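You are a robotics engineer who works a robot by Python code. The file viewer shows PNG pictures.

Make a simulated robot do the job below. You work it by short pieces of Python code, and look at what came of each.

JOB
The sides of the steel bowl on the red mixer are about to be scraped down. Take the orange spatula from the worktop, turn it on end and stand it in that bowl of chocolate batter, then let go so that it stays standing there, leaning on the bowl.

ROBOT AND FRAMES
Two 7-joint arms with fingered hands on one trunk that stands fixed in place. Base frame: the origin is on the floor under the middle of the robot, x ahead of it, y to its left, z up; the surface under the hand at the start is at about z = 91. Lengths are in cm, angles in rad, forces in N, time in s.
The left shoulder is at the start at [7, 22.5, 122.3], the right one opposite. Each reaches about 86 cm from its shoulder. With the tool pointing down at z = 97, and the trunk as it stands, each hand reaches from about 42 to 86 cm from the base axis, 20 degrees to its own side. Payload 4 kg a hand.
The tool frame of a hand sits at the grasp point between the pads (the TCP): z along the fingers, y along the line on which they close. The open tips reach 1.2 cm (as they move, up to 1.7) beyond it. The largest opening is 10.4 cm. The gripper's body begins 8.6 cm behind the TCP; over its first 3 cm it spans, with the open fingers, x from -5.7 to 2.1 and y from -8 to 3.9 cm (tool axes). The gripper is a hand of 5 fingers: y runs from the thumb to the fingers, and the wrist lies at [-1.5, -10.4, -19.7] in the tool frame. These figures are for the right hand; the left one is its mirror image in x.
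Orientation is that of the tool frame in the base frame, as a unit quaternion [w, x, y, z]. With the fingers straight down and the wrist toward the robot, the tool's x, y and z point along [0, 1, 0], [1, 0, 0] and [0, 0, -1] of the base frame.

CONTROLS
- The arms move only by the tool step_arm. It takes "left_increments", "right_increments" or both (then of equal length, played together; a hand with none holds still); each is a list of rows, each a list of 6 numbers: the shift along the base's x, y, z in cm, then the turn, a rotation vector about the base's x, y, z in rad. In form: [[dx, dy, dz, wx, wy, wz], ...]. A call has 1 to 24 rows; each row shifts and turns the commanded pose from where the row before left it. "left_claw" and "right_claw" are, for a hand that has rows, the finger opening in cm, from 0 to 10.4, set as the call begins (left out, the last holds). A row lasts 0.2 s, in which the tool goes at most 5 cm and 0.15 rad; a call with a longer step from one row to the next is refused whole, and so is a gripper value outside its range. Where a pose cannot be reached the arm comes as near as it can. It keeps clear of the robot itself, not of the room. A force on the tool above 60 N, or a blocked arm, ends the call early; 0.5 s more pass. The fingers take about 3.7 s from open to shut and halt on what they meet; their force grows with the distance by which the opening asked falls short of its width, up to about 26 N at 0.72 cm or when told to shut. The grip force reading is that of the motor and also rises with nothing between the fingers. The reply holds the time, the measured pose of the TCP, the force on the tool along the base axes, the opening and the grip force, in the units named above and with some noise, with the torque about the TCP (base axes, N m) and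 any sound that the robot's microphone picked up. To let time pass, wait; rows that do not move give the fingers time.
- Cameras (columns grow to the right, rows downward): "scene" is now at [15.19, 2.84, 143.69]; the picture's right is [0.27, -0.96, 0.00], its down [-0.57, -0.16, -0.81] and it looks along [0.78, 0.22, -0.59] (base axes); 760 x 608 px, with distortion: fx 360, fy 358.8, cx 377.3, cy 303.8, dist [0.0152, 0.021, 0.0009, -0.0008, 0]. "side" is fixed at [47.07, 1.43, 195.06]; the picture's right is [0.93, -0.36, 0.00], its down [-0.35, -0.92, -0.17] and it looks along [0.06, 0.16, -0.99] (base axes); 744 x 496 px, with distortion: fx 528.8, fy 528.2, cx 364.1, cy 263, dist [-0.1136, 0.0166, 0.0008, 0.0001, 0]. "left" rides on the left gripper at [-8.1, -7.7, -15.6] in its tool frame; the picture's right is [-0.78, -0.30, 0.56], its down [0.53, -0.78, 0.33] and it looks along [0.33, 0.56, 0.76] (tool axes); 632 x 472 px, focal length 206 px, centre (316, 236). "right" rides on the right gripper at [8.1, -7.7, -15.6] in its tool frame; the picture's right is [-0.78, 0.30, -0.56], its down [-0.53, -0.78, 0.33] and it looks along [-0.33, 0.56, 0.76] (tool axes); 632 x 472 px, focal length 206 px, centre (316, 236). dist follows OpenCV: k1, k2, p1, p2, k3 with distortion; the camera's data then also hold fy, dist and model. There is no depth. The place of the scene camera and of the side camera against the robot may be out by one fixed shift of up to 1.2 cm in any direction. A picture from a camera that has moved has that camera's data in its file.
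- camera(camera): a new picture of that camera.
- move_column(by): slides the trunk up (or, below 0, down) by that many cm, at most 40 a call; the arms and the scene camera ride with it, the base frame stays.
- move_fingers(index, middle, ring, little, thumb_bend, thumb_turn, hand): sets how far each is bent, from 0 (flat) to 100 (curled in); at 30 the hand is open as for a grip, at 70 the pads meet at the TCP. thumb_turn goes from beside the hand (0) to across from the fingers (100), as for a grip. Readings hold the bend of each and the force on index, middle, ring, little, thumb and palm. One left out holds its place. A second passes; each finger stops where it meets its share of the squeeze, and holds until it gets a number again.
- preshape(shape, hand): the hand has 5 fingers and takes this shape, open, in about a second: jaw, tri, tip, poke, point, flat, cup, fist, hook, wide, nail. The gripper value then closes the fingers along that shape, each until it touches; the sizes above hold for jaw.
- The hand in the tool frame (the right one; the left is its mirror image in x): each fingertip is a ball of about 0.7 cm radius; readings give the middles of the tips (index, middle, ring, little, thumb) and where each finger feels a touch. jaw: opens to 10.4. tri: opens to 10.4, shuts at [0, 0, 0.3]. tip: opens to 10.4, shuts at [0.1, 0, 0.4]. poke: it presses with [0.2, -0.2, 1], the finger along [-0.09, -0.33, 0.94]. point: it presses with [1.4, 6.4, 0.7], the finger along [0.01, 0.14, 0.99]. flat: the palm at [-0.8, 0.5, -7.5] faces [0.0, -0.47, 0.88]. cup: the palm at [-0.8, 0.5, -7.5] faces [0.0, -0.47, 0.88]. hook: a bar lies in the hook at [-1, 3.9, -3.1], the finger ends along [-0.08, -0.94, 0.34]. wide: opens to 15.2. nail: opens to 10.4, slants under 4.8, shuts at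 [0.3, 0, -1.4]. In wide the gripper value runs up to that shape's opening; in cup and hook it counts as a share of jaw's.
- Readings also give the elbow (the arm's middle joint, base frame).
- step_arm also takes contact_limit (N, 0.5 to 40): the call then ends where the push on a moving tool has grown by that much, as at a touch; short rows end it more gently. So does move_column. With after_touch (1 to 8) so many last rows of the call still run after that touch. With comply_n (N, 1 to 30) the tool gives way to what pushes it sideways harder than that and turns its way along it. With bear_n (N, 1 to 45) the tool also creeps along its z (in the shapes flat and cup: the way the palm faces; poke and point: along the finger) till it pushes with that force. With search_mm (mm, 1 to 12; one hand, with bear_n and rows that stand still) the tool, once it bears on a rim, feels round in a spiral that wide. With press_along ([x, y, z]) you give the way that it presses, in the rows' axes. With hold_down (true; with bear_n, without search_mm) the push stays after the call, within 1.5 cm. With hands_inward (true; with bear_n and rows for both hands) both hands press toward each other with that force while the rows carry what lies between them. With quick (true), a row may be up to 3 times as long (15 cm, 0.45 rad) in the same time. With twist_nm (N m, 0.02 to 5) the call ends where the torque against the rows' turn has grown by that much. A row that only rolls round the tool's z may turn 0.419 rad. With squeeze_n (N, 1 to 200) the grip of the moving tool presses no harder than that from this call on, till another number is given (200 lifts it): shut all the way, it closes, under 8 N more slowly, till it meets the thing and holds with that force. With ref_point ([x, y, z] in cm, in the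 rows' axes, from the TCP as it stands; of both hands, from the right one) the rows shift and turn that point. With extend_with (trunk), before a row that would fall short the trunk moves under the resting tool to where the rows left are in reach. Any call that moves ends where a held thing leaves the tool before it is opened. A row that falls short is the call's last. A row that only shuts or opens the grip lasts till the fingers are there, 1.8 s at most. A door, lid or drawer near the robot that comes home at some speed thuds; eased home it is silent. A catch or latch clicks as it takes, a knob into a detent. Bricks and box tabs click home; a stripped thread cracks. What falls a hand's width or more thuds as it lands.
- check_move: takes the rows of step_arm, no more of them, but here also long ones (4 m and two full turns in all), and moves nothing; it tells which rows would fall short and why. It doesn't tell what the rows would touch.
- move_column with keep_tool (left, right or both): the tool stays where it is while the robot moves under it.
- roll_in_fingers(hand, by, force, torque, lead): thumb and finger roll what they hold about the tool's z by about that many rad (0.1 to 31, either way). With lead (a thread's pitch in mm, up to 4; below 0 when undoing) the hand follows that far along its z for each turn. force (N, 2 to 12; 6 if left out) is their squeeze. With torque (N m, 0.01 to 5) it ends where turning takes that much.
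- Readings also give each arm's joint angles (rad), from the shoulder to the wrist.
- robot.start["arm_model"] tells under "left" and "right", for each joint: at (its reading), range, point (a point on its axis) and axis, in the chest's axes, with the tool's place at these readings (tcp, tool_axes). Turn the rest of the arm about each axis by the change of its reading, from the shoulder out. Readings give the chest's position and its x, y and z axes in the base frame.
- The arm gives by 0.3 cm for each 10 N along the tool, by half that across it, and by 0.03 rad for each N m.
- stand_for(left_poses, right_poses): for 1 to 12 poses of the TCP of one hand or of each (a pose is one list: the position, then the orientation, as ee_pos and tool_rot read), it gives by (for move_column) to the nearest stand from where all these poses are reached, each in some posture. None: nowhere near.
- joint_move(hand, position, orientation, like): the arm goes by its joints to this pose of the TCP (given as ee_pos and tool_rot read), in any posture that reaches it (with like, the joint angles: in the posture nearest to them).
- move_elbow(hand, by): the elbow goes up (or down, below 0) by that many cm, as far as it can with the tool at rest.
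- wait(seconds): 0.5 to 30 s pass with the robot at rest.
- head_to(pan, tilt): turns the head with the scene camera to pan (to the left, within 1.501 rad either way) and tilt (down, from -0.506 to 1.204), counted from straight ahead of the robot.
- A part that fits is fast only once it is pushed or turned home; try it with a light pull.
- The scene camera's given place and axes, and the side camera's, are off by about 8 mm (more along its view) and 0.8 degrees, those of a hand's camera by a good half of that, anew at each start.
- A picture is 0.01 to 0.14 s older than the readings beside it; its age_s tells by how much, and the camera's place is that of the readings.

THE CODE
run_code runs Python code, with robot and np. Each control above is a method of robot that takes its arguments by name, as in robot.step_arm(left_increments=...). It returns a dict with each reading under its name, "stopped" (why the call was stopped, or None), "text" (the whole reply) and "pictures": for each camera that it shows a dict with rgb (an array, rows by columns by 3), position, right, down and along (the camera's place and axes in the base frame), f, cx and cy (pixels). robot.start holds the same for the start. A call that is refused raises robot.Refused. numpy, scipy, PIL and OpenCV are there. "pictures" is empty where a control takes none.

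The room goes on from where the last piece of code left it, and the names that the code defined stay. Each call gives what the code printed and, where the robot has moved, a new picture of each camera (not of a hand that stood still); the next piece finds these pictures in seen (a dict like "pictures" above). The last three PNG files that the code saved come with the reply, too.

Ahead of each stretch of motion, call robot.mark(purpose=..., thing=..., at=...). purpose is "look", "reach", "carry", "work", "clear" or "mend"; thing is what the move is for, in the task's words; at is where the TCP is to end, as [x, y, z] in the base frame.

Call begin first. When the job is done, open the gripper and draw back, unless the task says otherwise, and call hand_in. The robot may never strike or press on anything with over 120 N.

Request:
begin()

```text
The code runs in /workdir/runs/start0.
time_s: 0.0
left_ee_pos: [45.95, 34.03, 136.62]
left_tool_rot: [0.0, 0.707, 0.707, 0.0]
left_wrist_force: [0.3, 0.5, -0.2]
left_torque: [0.02, -0.02, 0.01]
left_gripper_width: 10.38
left_gripper_force: 0.0
left_shape: jaw
left_bend: [30.0, 30.0, 30.0, 30.0, 30.0, 97.0]
left_finger forces: [0.0, 0.0, 0.1, 0.0, 0.1, 0.0]
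left_fingertips: [[-0.61, 5.89, 0.32], [1.09, 5.96, 0.43], [2.8, 5.98, -0.02], [4.33, 5.68, -1.91], [-0.03, -5.86, 0.19]]
left_joint angles: [-0.077, 2.231, 0.672, 1.655, 2.04, -1.384, 0.473]
left_elbow: [10.02, 47.84, 143.45]
right_ee_pos: [59.02, -15.6, 130.33]
right_tool_rot: [0.0, 0.706, 0.708, 0.0]
right_wrist_force: [0.0, -0.1, 0.2]
right_torque: [-0.02, 0.0, -0.03]
right_gripper_width: 10.35
right_gripper_force: 0.0
right_shape: jaw
right_bend: [30.0, 30.0, 30.0, 30.0, 30.0, 97.0]
right_finger forces: [0.0, 0.0, 0.1, 0.0, 0.1, 0.0]
right_fingertips: [[0.64, 5.84, 0.29], [-1.06, 5.91, 0.35], [-2.79, 5.89, 0.04], [-4.25, 5.68, -1.94], [0.01, -5.83, 0.2]]
right_joint angles: [1.953, 0.574, -1.257, 1.471, -1.808, 1.712, -2.297]
right_elbow: [33.33, -38.71, 133.66]
trunk travel left (down, up): [-71.8, 22.2]
chest position: [-0.03, 0.09, 122.3]
chest axes: [[1.0, 0.0004, -0.0002], [-0.0004, 1.0, -0.0001], [0.0002, 0.0001, 1.0]]
head pan, tilt: [0.271, 0.632]
at 0 s; pictures: scene, right, left, side
```

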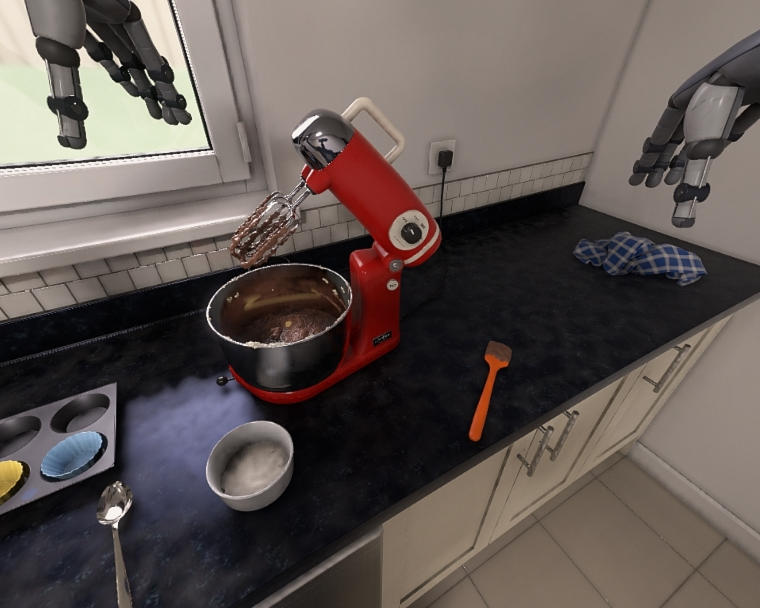

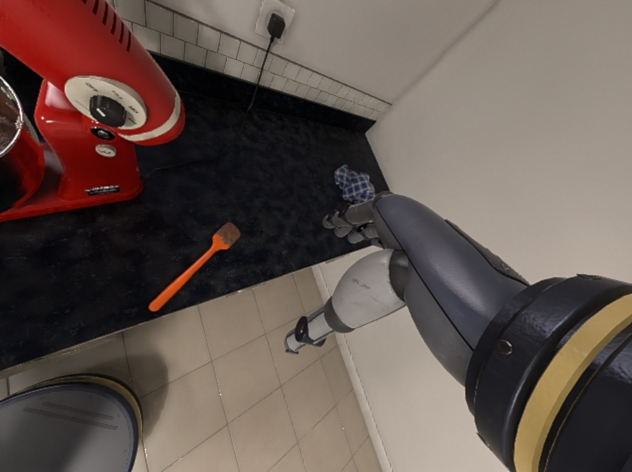

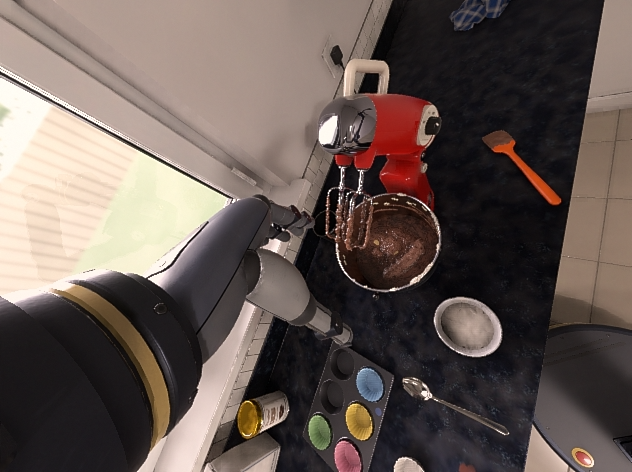

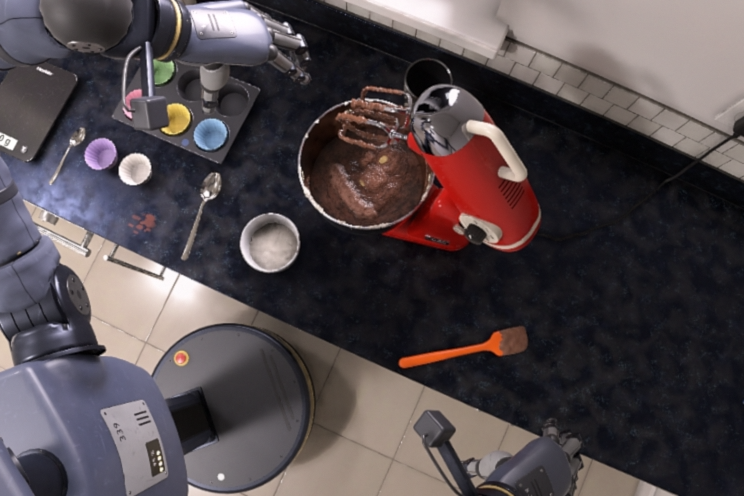

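```python
import cv2, json
from PIL import Image
from scipy.spatial.transform import Rotation as Rot
S=robot.start
print(S.keys())
for k,p in S['pictures'].items():
    print(k,{a:(b if a!='rgb' else b.shape) for a,b in p.items()})
print(json.dumps(S['arm_model'],default=lambda o:o.tolist()))
def crop(p,box,scale,name):
    im=Image.fromarray(p['rgb']).crop(box)
    im=im.resize((int(im.width*scale),int(im.height*scale)),Image.BICUBIC)
    im.save(name)
P=S['pictures']
crop(P['side'],(380,300,560,400),6,'a.png')
crop(P['scene'],(440,320,560,460),7,'b.png')
crop(P['side'],(280,60,480,260),5,'c.png')
```

```text
dict_keys(['stopped', 'text', 'time_s', 'left_ee_pos', 'left_tool_rot', 'left_wrist_force', 'left_torque', 'left_gripper_width', 'left_gripper_force', 'left_shape', 'left_bend', 'left_finger forces', 'left_fingertips', 'left_joint angles', 'left_elbow', 'right_ee_pos', 'right_tool_rot', 'right_wrist_force', 'right_torque', 'right_gripper_width', 'right_gripper_force', 'right_shape', 'right_bend', 'right_finger forces', 'right_fingertips', 'right_joint angles', 'right_elbow', 'trunk travel left (down, up)', 'chest position', 'chest axes', 'head pan, tilt', 'pictures', 'arm_model'])
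scene {'position': array([ 15.19,   2.84, 143.69]), 'right': array([ 0.2679, -0.9634,  0.    ]), 'down': array([-0.5693, -0.1583, -0.8067]), 'along': array([ 0.7773,  0.2161, -0.5909]), 'f': 360.0, 'cx': 377.3, 'cy': 303.8, 'fy': 358.8, 'dist': array([ 0.0152,  0.021 ,  0.0009, -0.0008,  0.    ]), 'model': 'radial', 'age_s': 0.047, 'rgb': (608, 760, 3)}
right {'position': array([ 51.21,  -7.29, 145.69]), 'right': array([ 0.2983, -0.7753,  0.5568]), 'down': array([-0.7751, -0.5372, -0.3326]), 'along': array([ 0.5569, -0.3322, -0.7612]), 'f': 206.2, 'cx': 316.0, 'cy': 236.0, 'age_s': 0.015, 'rgb': (472, 632, 3)}
left {'position': array([ 38.24,  25.9 , 152.1 ]), 'right': array([-0.2955, -0.7766, -0.5564]), 'down': array([-0.778 ,  0.5337, -0.3315]), 'along': array([ 0.5544,  0.335 , -0.7619]), 'f': 206.2, 'cx': 316.0, 'cy': 236.0, 'age_s': 0.038, 'rgb': (472, 632, 3)}
side {'position': array([ 47.07,   1.43, 195.06]), 'right': array([ 0.9338, -0.3577,  0.    ]), 'down': array([-0.3525, -0.9202, -0.1705]), 'along': array([ 0.061 ,  0.1592, -0.9854]), 'f': 528.8, 'cx': 364.1, 'cy': 263.0, 'fy': 528.2, 'dist': array([-1.136e-01,  1.660e-02,  8.000e-04,  1.000e-04,  0.000e+00]), 'model': 'radial', 'age_s': 0.089, 'rgb': (496, 744, 3)}
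{"left": {"at": [-0.07627, 2.23018, 0.67178, 1.65544, 2.04081, -1.38335, 0.47351], "range": [[-1.15192, 2.96706], [-0.40143, 2.56563], [-2.56563, 2.56563], [0.03491, 2.51327], [-2.86234, 2.86234], [-2.00713, 2.00713], [-3.00197, 3.00197]], "point": [[6.98, 15.49, 0.01], [6.98, 22.49, 0.01], [7.44, 30.32, 6.06], [10.15, 47.81, 21.03], [18.43, 44.89, 26.07], [35.52, 35.47, 34.03], [38.83, 35.48, 29.64]], "axis": [[0.0, -1.0, -0.0001], [0.9971, 0.0, -0.076], [-0.0465, -0.7903, -0.6109], [0.5735, 0.4796, -0.6641], [-0.811, 0.4467, -0.3778], [-0.3627, -0.8906, -0.2745], [-0.6021, -0.0008, 0.7984]], "slides": [false, false, false, false, false, false, false], "tcp": [45.98, 33.98, 14.31], "tool_axes": [[-0.0015, 1.0, -0.0001], [1.0, 0.0015, 0.0004], [0.0004, -0.0001, -1.0]]}, "right": {"at": [1.95372, 0.57439, -1.25611, 1.47061, -1.80886, 1.71252, -2.29738], "range": [[-1.15192, 2.96706], [-0.40143, 2.56563], [-2.56563, 2.56563], [0.03491, 2.51327], [-2.86234, 2.86234], [-2.00713, 2.00713], [-3.00197, 3.00197]], "point": [[6.98, -15.51, 0.01], [6.98, -22.51, 0.01], [14.69, -27.89, 3.11], [33.4, -38.84, 11.32], [39.24, -32.75, 16.9], [48.51, -17.15, 27.63], [51.82, -17.14, 23.24]], "axis": [[0.0, -1.0, -0.0001], [0.3738, 0.0001, -0.9275], [0.7787, -0.5434, 0.3137], [-0.5114, -0.2599, 0.8191], [0.4396, 0.7399, 0.5092], [-0.597, 0.6642, -0.4498], [0.6023, 0.0007, -0.7983]], "slides": [false, false, false, false, false, false, false], "tcp": [58.96, -15.63, 7.91], "tool_axes": [[-0.0005, 1.0, 0.0005], [1.0, 0.0005, 0.0005], [0.0005, 0.0005, -1.0]]}}
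at 0 s; pictures: a.png, b.png, c.png
```

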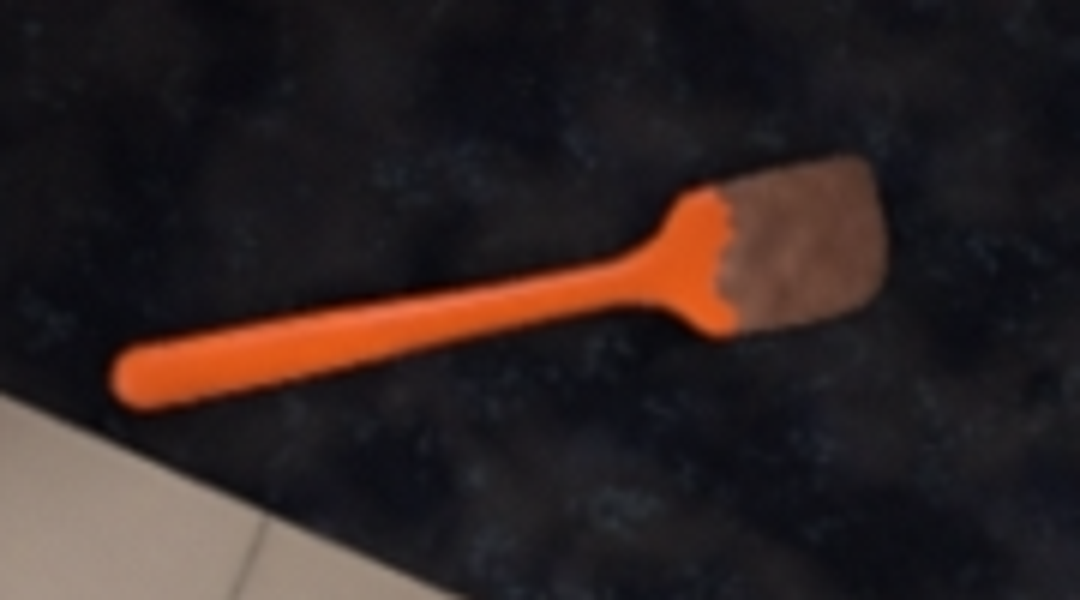

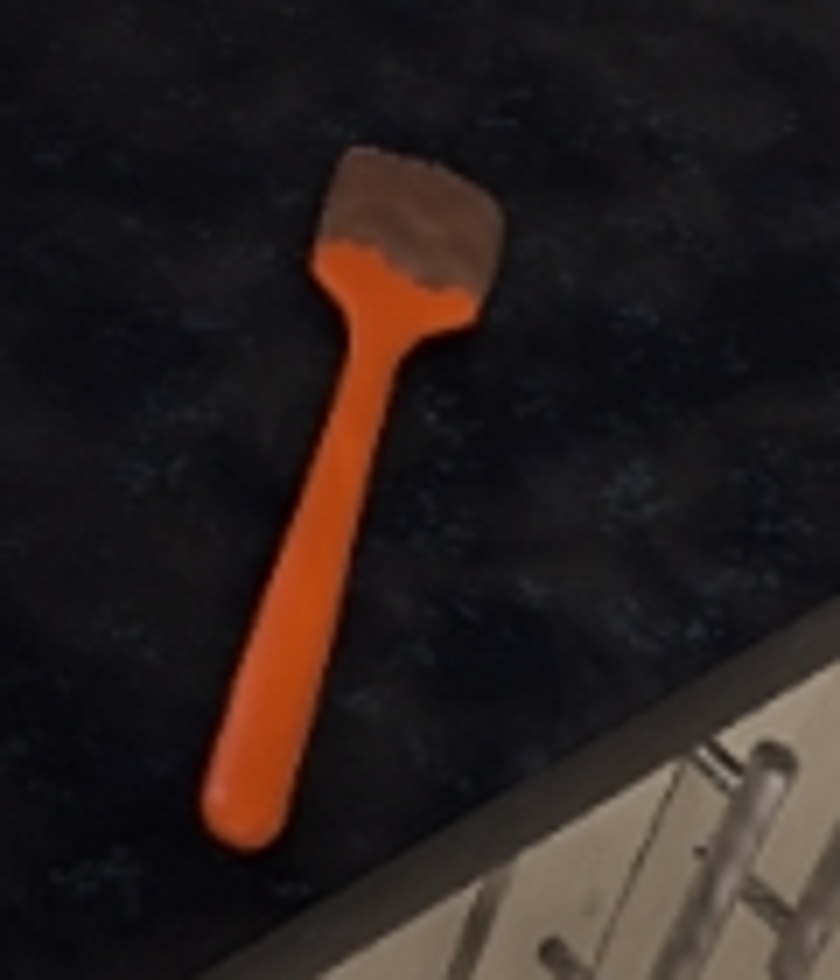

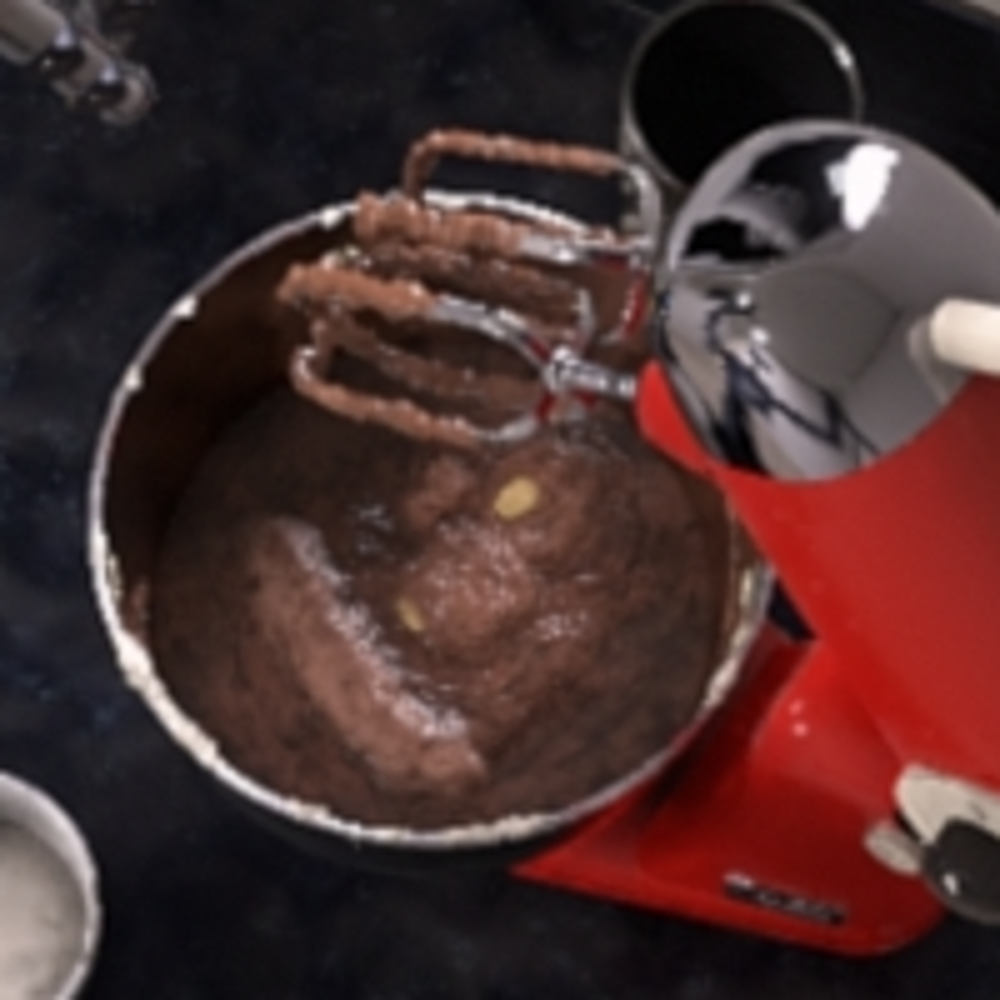

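```python
def K(p): return np.array([[p['f'],0,p['cx']],[0,p.get('fy',p['f']),p['cy']],[0,0,1.]])
def Rc(p): return np.stack([p['right'],p['down'],p['along']],1)
def ray(p,u,v):
    d=p.get('dist',np.zeros(5))
    xy=cv2.undistortPoints(np.array([[[u,v]]],float),K(p),np.array(d,float))[0,0]
    r=Rc(p)@np.array([xy[0],xy[1],1]); return np.array(p['position'],float),r/np.linalg.norm(r)
def onz(p,u,v,z):
    o,r=ray(p,u,v); return o+r*(z-o[2])/r[2]
def proj(p,X):
    X=np.atleast_2d(X).astype(float)
    Xc=(X-p['position'])@Rc(p)
    d=p.get('dist',np.zeros(5))
    uv,_=cv2.projectPoints(Xc,np.zeros(3),np.zeros(3),K(p),np.array(d,float))
    return uv[:,0]
def tri(obs):
    A=np.zeros((3,3));b=np.zeros(3)
    rs=[]
    for p,u,v in obs:
        o,r=ray(p,u,v);M=np.eye(3)-np.outer(r,r);A+=M;b+=M@o;rs.append((o,M))
    X=np.linalg.solve(A,b)
    return X,[round(float(np.linalg.norm(M@(X-o))),2) for o,M in rs]
np.set_printoptions(precision=3,suppress=True)
crop(P['scene'],(190,170,410,420),4.5,'a.png')
crop(P['left'],(310,130,470,310),6,'b.png')
crop(P['right'],(130,205,260,325),8,'c.png')
```

```text
at 0 s; pictures: a.png, b.png, c.png
```

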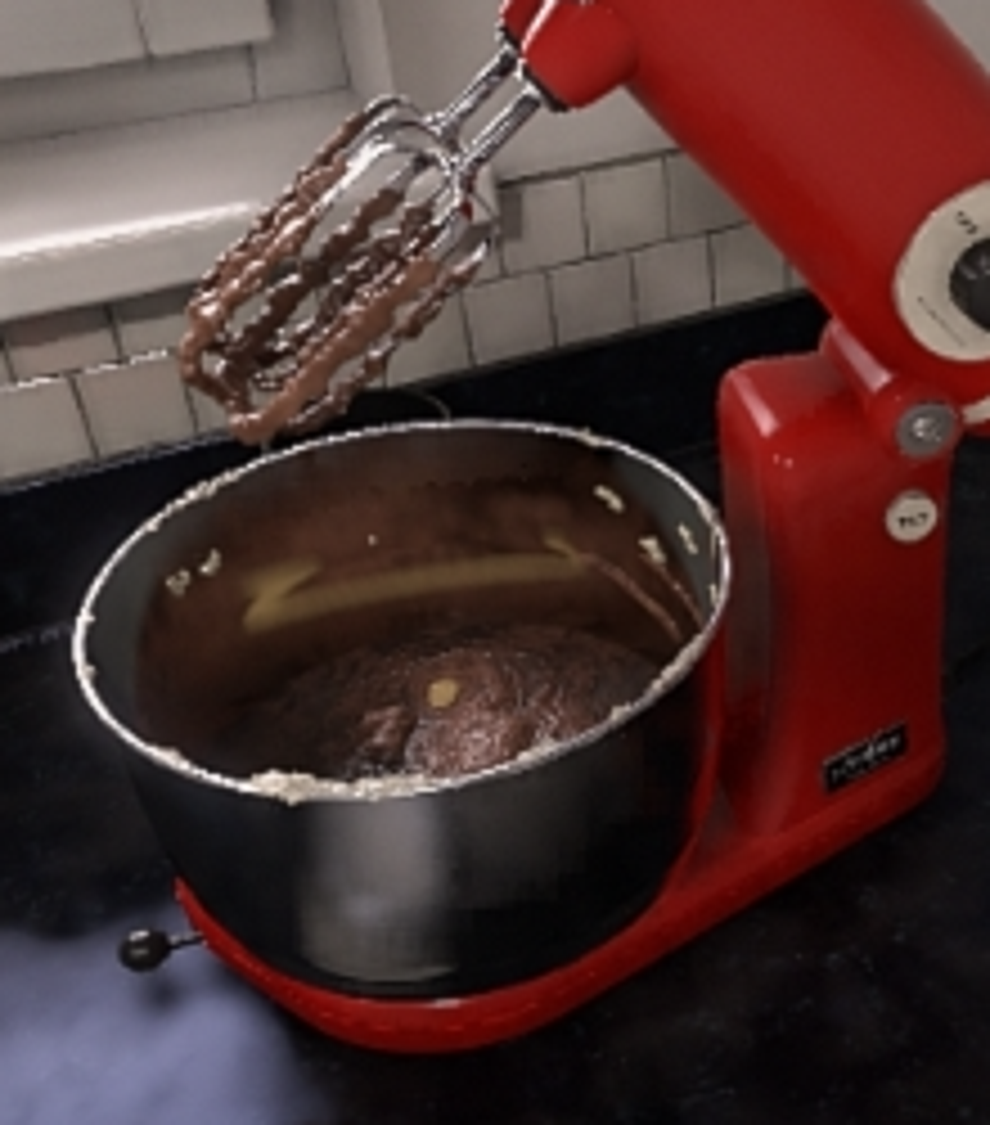

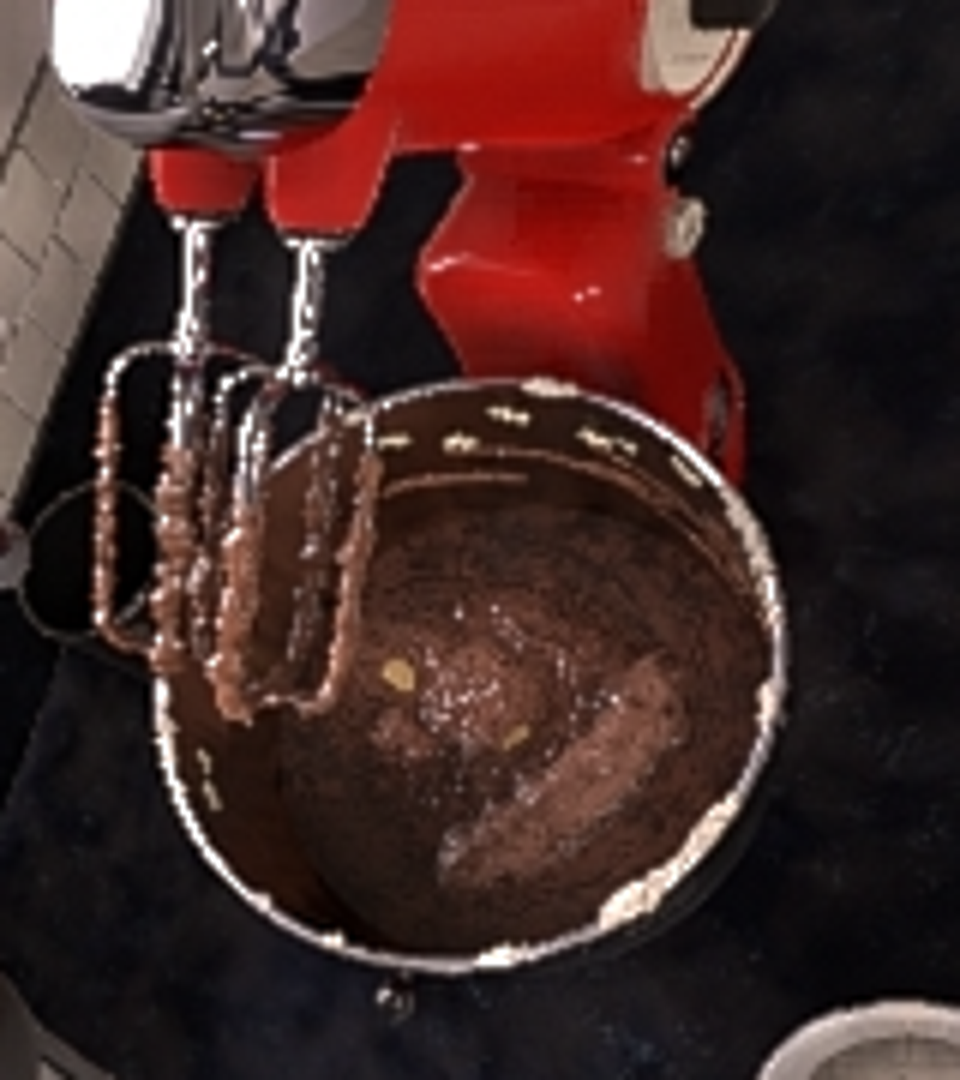

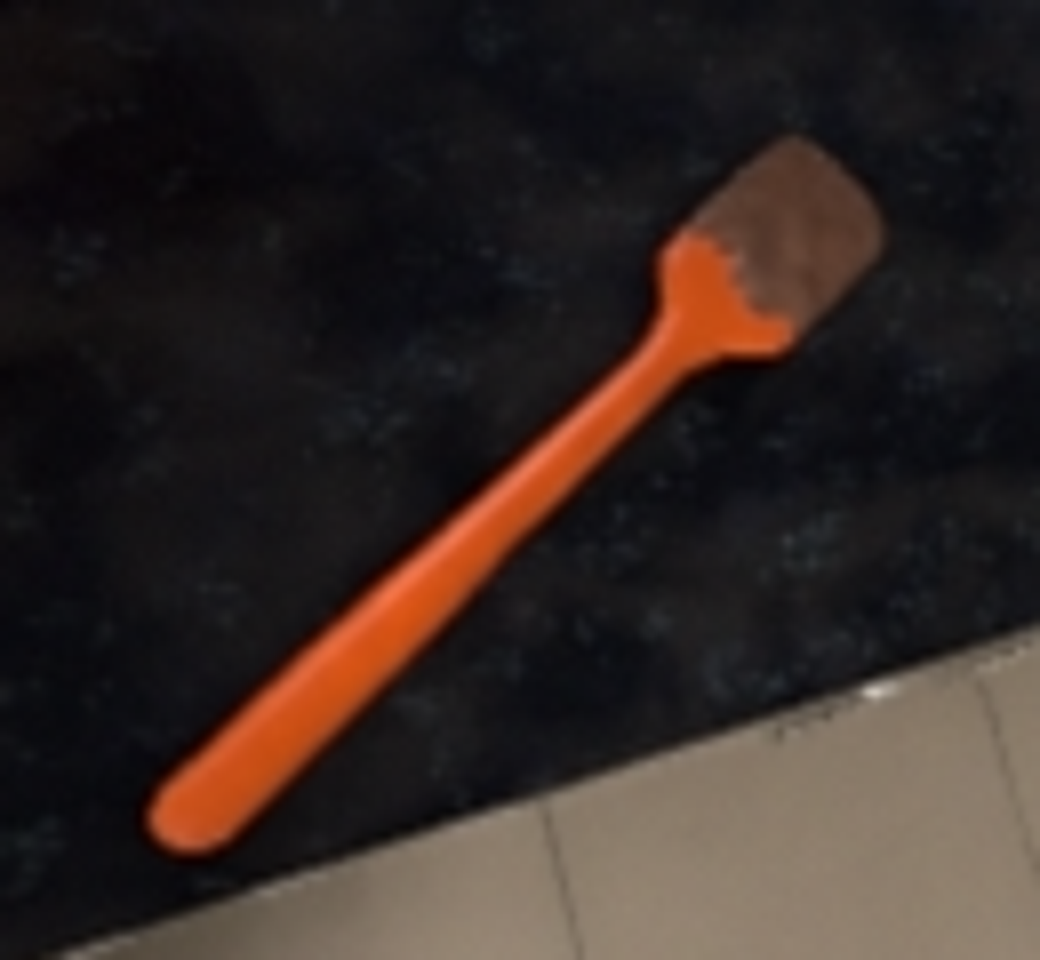

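```python
def c2(box,s,x,y): return (box[0]+x/s-0.5, box[1]+y/s-0.5)
sd,sc,rt,lf=P['side'],P['scene'],P['right'],P['left']
B1=(380,300);B2=(440,320);B3=(130,205)
# handle end (centre of the round), neck, blade tip corner
for nm,o in dict(
 hend=[(sd,*c2(B1,6,143,377)),(sc,*c2(B2,7,246,810)),(rt,*c2(B3,8,193,812)),(lf,554,199)],
 neck=[(sd,*c2(B1,6,620,282)),(sc,*c2(B2,7,373,365)),(rt,*c2(B3,8,660,365)),(lf,511,154)],
 corner=[(sd,*c2(B1,6,862,158)),(sc,*c2(B2,7,353,148)),(rt,*c2(B3,8,795,135)),(lf,482,137)]).items():
    print(nm,tri(o),tri(o[:3]),[onz(*x,91.8) for x in o])
print('tip',onz(sd,*c2(B1,6,887,228),91.3),onz(rt,*c2(B3,8,850,180),91.3),'end',onz(sd,*c2(B1,6,109,383),91.8),onz(rt,*c2(B3,8,162,843),91.8))
from scipy.optimize import least_squares
rimpts={'side':[c2((280,60),5,*q) for q in [(97,500),(110,420),(160,330),(250,250),(330,213),(450,197),(105,590),(150,690),(230,778),(330,825),(430,840),(530,826),(620,788),(700,715),(760,600)]],
'scene':[c2((190,170),4.5,*q) for q in [(80,660),(100,590),(160,520),(260,462),(380,428),(480,423),(600,440),(680,483),(724,555),(705,635),(640,705),(540,755),(440,785),(340,795),(230,782),(130,738)]],
'left':[c2((310,130),6,*q) for q in [(160,700),(180,800),(250,900),(340,947),(440,967),(560,945),(690,860),(760,750),(781,660),(755,540),(690,450),(600,398),(500,382),(400,398)]]}
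def res(x,keys):
    r=[]
    for k in keys:
        for u,v in rimpts[k]:
            X=onz(P[k],u,v,x[2]); r.append(np.hypot(*(X[:2]-x[:2]))-x[3])
    return r
for keys in (['side','scene','left'],['side','scene'],['scene','left'],['side','left']):
    s=least_squares(res,[55,30,108,11],args=(keys,));print(keys,s.x,np.std(s.fun))
for k in rimpts:
    s=least_squares(lambda x:res(np.array([x[0],x[1],107,x[2]]),[k]),[55,30,11]);print(k,s.x,np.std(s.fun))
print('butter',tri([(sd,*c2((280,60),5,517,497)),(sc,*c2((190,170),4.5,443,692)),(lf,*c2((310,130),6,398,674))]))
print('knob',tri([(sc,*c2((190,170),4.5,143,950)),(lf,*c2((310,130),6,394,997))]))
print('beater top near',tri([(sd,*c2((280,60),5,560,372)),(sc,*c2((190,170),4.5,463,170)),(lf,*c2((310,130),6,298,375))]))
print('beater tip near',tri([(sd,*c2((280,60),5,318,325)),(sc,*c2((190,170),4.5,232,392)),(lf,*c2((310,130),6,275,700))]))
print('beater corner near',tri([(sd,*c2((280,60),5,305,385)),(sc,*c2((190,170),4.5,248,432)),(lf,*c2((310,130),6,325,705))]))
print('beater shaft',tri([(sd,*c2((280,60),5,640,388)),(sc,*c2((190,170),4.5,535,90)),(lf,*c2((310,130),6,312,240))]))
```

```text
hend (array([53.65 , -3.213, 91.444]), [0.45, 0.46, 0.11, 0.65]) (array([53.669, -3.097, 90.6  ]), [0.3, 0.13, 0.17]) [array([53.565, -2.754, 91.8  ]), array([52.831, -3.092, 91.8  ]), array([53.627, -3.35 , 91.8  ]), array([54.067, -3.569, 91.8  ])]
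neck (array([69.191, -6.001, 90.95 ]), [0.41, 0.28, 0.24, 0.42]) (array([69.543, -5.916, 90.227]), [0.27, 0.04, 0.24]) [array([69.123, -5.547, 91.8  ]), array([67.972, -5.693, 91.8  ]), array([69.093, -6.175, 91.8  ]), array([68.714, -5.999, 91.8  ])]
corner (array([78.21 , -5.243, 91.219]), [0.46, 0.35, 0.25, 0.47]) (array([78.697, -5.134, 90.396]), [0.3, 0.03, 0.28]) [array([78.155, -4.766, 91.8  ]), array([77.031, -4.951, 91.8  ]), array([78.122, -5.435, 91.8  ]), array([77.843, -5.461, 91.8  ])]
tip [78.172 -7.207 91.3  ] [78.007 -7.686 91.3  ] end [52.476 -2.538 91.8  ] [52.779 -3.219 91.8  ]
['side', 'scene', 'left'] [ 58.893  31.291 108.668  11.571] 0.5197997354221097
['side', 'scene'] [ 59.257  32.072 108.058  11.835] 0.10108830059381041
['scene', 'left'] [ 58.495  30.789 109.021  11.399] 0.48095763823117094
['side', 'left'] [ 58.361  30.647 111.072  11.051] 0.42872487724250224
side [59.374 32.471 11.941] 0.05743959174466556
scene [60.576 32.903 12.216] 0.12036172332552669
left [59.896 30.583 11.759] 0.03928816247164468
butter (array([63.33 , 33.845, 99.347]), [0.65, 0.55, 0.9])
knob (array([51.787, 41.965, 93.016]), [0.87, 0.87])
beater top near (array([ 61.607,  28.597, 123.785]), [0.6, 0.21, 0.67])
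beater tip near (array([ 56.395,  35.203, 117.353]), [0.69, 0.45, 0.9])
beater corner near (array([ 55.442,  33.958, 116.63 ]), [0.5, 0.66, 0.88])
beater shaft (array([ 62.989,  26.327, 126.293]), [0.65, 0.28, 0.72])
at 0 s; pictures: none, as the robot has not moved
```

```python
AM=S['arm_model']
def q2R(q): return Rot.from_quat([q[1],q[2],q[3],q[0]]).as_matrix()
def R2q(R):
    q=Rot.from_matrix(R).as_quat(); return [float(q[3]),float(q[0]),float(q[1]),float(q[2])]
def fk(q,hand='right',chest=np.array([0,0,122.3])):
    m=AM[hand];R=np.eye(3);t=np.zeros(3);pts=[]
    for i in range(7):
        a=np.array(m['axis'][i]);a=a/np.linalg.norm(a);p=np.array(m['point'][i])
        pts.append(R@p+t+chest)
        Ri=Rot.from_rotvec(a*(q[i]-m['at'][i])).as_matrix()
        t=t+R@(p-Ri@p);R=R@Ri
    return R@np.array(m['tcp'])+t+chest,R@np.array(m['tool_axes']).T,np.array(pts)
def ik(p,R,q0,hand='right',chest=np.array([0,0,122.3])):
    rg=np.array(AM[hand]['range']);q0=np.array(q0)
    def f(q):
        pp,RR,_=fk(q,hand,chest)
        return np.r_[pp-p,30*Rot.from_matrix(RR@R.T).as_rotvec(),0.3*(q-q0)]
    s=least_squares(f,np.clip(q0,rg[:,0]+.01,rg[:,1]-.01),bounds=(rg[:,0],rg[:,1]))
    return s.x,np.linalg.norm(s.fun[:6])
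def inc(p0,R0,p1,R1): return [float(v) for v in np.r_[np.array(p1)-p0,Rot.from_matrix(R1@R0.T).as_rotvec()]]
hend=np.array([52.65,-3.1]);tipxy=np.array([78.1,-7.6])
u=(tipxy-hend)/np.linalg.norm(tipxy-hend)
xg=np.r_[-u,0];zg=np.array([0,0,-1.]);Rg=np.stack([xg,np.cross(zg,xg),zg],1)
pg=np.r_[hend+5*u,92.6]
C=np.array([59.2,31.3])
def stand(az,th,rt,zt,L=20.9):
    r=np.array([np.cos(np.radians(az)),np.sin(np.radians(az)),0]);th=np.radians(th)
    x=np.sin(th)*r+np.array([0,0,np.cos(th)]);z=-np.cos(th)*r+np.array([0,0,np.sin(th)])
    R=np.stack([x,np.cross(z,x),z],1)
    tip=np.r_[C,zt]+rt*r
    return tip+L*x-1.0*z,R
p0=np.array(S['right_ee_pos']);R0=q2R(S['right_tool_rot']);q0=np.array(S['right_joint angles'])
def follow(q,poses,n=10):
    for (pa,Ra),(pb,Rb) in zip(poses[:-1],poses[1:]):
        w=Rot.from_matrix(Rb@Ra.T).as_rotvec()
        for s in np.linspace(0,1,n+1)[1:]:
            q,e=ik(pa+(pb-pa)*s,Rot.from_rotvec(w*s).as_matrix()@Ra,q)
        pts=fk(q)[2]
        print('  q',q,'err',round(e,2),'elbow',pts[3],'wrist',pts[5])
for az in (220,235,250):
    poses=[(p0,R0),(pg+[0,0,8],Rg),(pg,Rg),(pg+[0,0,10],Rg),stand(az,10,8.5,110),stand(az,22,5.5,94.5)]
    print(az,poses[-2][0],poses[-1][0]);follow(q0,poses)
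    r=robot.check_move(right_increments=[inc(*a,*b) for a,b in zip(poses[:-1],poses[1:])])
    print(r['text'])
crop(P['scene'],(280,90,460,370),4,'a.png')
crop(P['side'],(370,70,560,270),5,'b.png')
crop(P['right'],(0,0,200,230),4.5,'c.png')
```

```text
220 [ 49.154  22.87  130.409] [ 48.279  22.136 113.504]
  q [ 2.029  0.434 -2.308  1.828 -1.571  0.296 -3.002] err 9.14 elbow [ 34.978 -35.045 134.622] wrist [ 47.728 -12.065 118.065]
  q [ 1.909  0.262 -2.566  1.438 -2.862 -0.427 -1.708] err 3.37 elbow [ 37.873 -29.987 131.385] wrist [ 55.938 -15.535 110.658]
  q [ 2.117  0.271 -2.566  1.493 -2.862 -0.54  -1.58 ] err 4.77 elbow [ 35.261 -30.301 137.545] wrist [ 56.132 -15.352 120.06 ]
  q [ 0.182 -0.401 -0.523  1.901 -2.862  0.209 -2.134] err 21.05 elbow [14.126 -8.698 93.141] wrist [ 37.24    1.908 110.975]
  q [ 1.317 -0.341 -1.937  1.502 -0.445 -1.966 -2.71 ] err 0.0 elbow [ 36.296  -9.724 113.96 ] wrist [ 27.989  18.743 104.72 ]
right hand would fall short: row 1, 2, 3, 4, 5 (row 1: joint 7 at its end (1 is at the shoulder); short by 12.0 cm and 0.524 rad; another posture of the arm reaches the last pose; with extend_with the robot looks for a place from which the rows are in reach)
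right fingertips at the last pose, as now bent (base frame): [[52.0, 17.7, 114.1], [52.6, 18.1, 112.5], [52.8, 18.3, 110.8], [51.8, 17.7, 108.7], [44.6, 26.8, 113.5]]
235 [ 51.678  20.558 130.409] [ 51.023  19.622 113.504]
  q [ 2.029  0.434 -2.308  1.828 -1.571  0.296 -3.002] err 9.14 elbow [ 34.978 -35.045 134.622] wrist [ 47.728 -12.065 118.065]
  q [ 1.909  0.262 -2.566  1.438 -2.862 -0.427 -1.708] err 3.37 elbow [ 37.873 -29.987 131.385] wrist [ 55.938 -15.535 110.658]
  q [ 2.117  0.271 -2.566  1.493 -2.862 -0.54  -1.58 ] err 4.77 elbow [ 35.261 -30.301 137.545] wrist [ 56.132 -15.352 120.06 ]
  q [ 0.476 -0.401 -0.421  1.876 -2.862  0.641 -1.863] err 14.08 elbow [22.367 -8.866 96.431] wrist [ 41.516  -0.406 119.377]
  q [ 0.088 -0.401 -0.754  1.614 -1.859 -0.417 -3.002] err 2.18 elbow [11.056 -8.357 92.717] wrist [ 32.932  11.465 102.379]
right hand would fall short: row 1, 2, 3, 4, 5 (row 1: joint 7 at its end (1 is at the shoulder); short by 12.0 cm and 0.524 rad; another posture of the arm reaches the last pose; with extend_with the robot looks for a place from which the rows are in reach)
right fingertips at the last pose, as now bent (base frame): [[55.8, 16.3, 114.1], [56.3, 16.9, 112.5], [56.4, 17.1, 110.8], [55.5, 16.2, 108.7], [46.2, 23.1, 113.5]]
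250 [ 54.715  18.977 130.409] [ 54.324  17.903 113.504]
  q [ 2.029  0.434 -2.308  1.828 -1.571  0.296 -3.002] err 9.14 elbow [ 34.978 -35.045 134.622] wrist [ 47.728 -12.065 118.065]
  q [ 1.909  0.262 -2.566  1.438 -2.862 -0.427 -1.708] err 3.37 elbow [ 37.873 -29.987 131.385] wrist [ 55.938 -15.535 110.658]
  q [ 2.117  0.271 -2.566  1.493 -2.862 -0.54  -1.58 ] err 4.77 elbow [ 35.261 -30.301 137.545] wrist [ 56.132 -15.352 120.06 ]
  q [ 0.638 -0.401 -0.399  1.816 -2.862  0.825 -1.711] err 6.26 elbow [26.375 -8.905 99.258] wrist [ 43.172  -0.166 123.881]
  q [ 0.146 -0.401 -0.513  1.699 -2.862  0.16  -1.879] err 0.37 elbow [13.058 -8.714 92.893] wrist [ 38.646   4.535 104.49 ]
right hand would fall short: row 1, 2, 3, 4, 5 (row 1: joint 7 at its end (1 is at the shoulder); short by 12.0 cm and 0.524 rad; another posture of the arm reaches the last pose; with extend_with the robot looks for a place from which the rows are in reach)
right fingertips at the last pose, as now bent (base frame): [[59.8, 16.0, 114.1], [60.1, 16.6, 112.5], [60.2, 16.9, 110.8], [59.6, 15.8, 108.7], [48.8, 20.1, 113.5]]
at 0 s; pictures: scene, side, a.png, b.png, c.png
```

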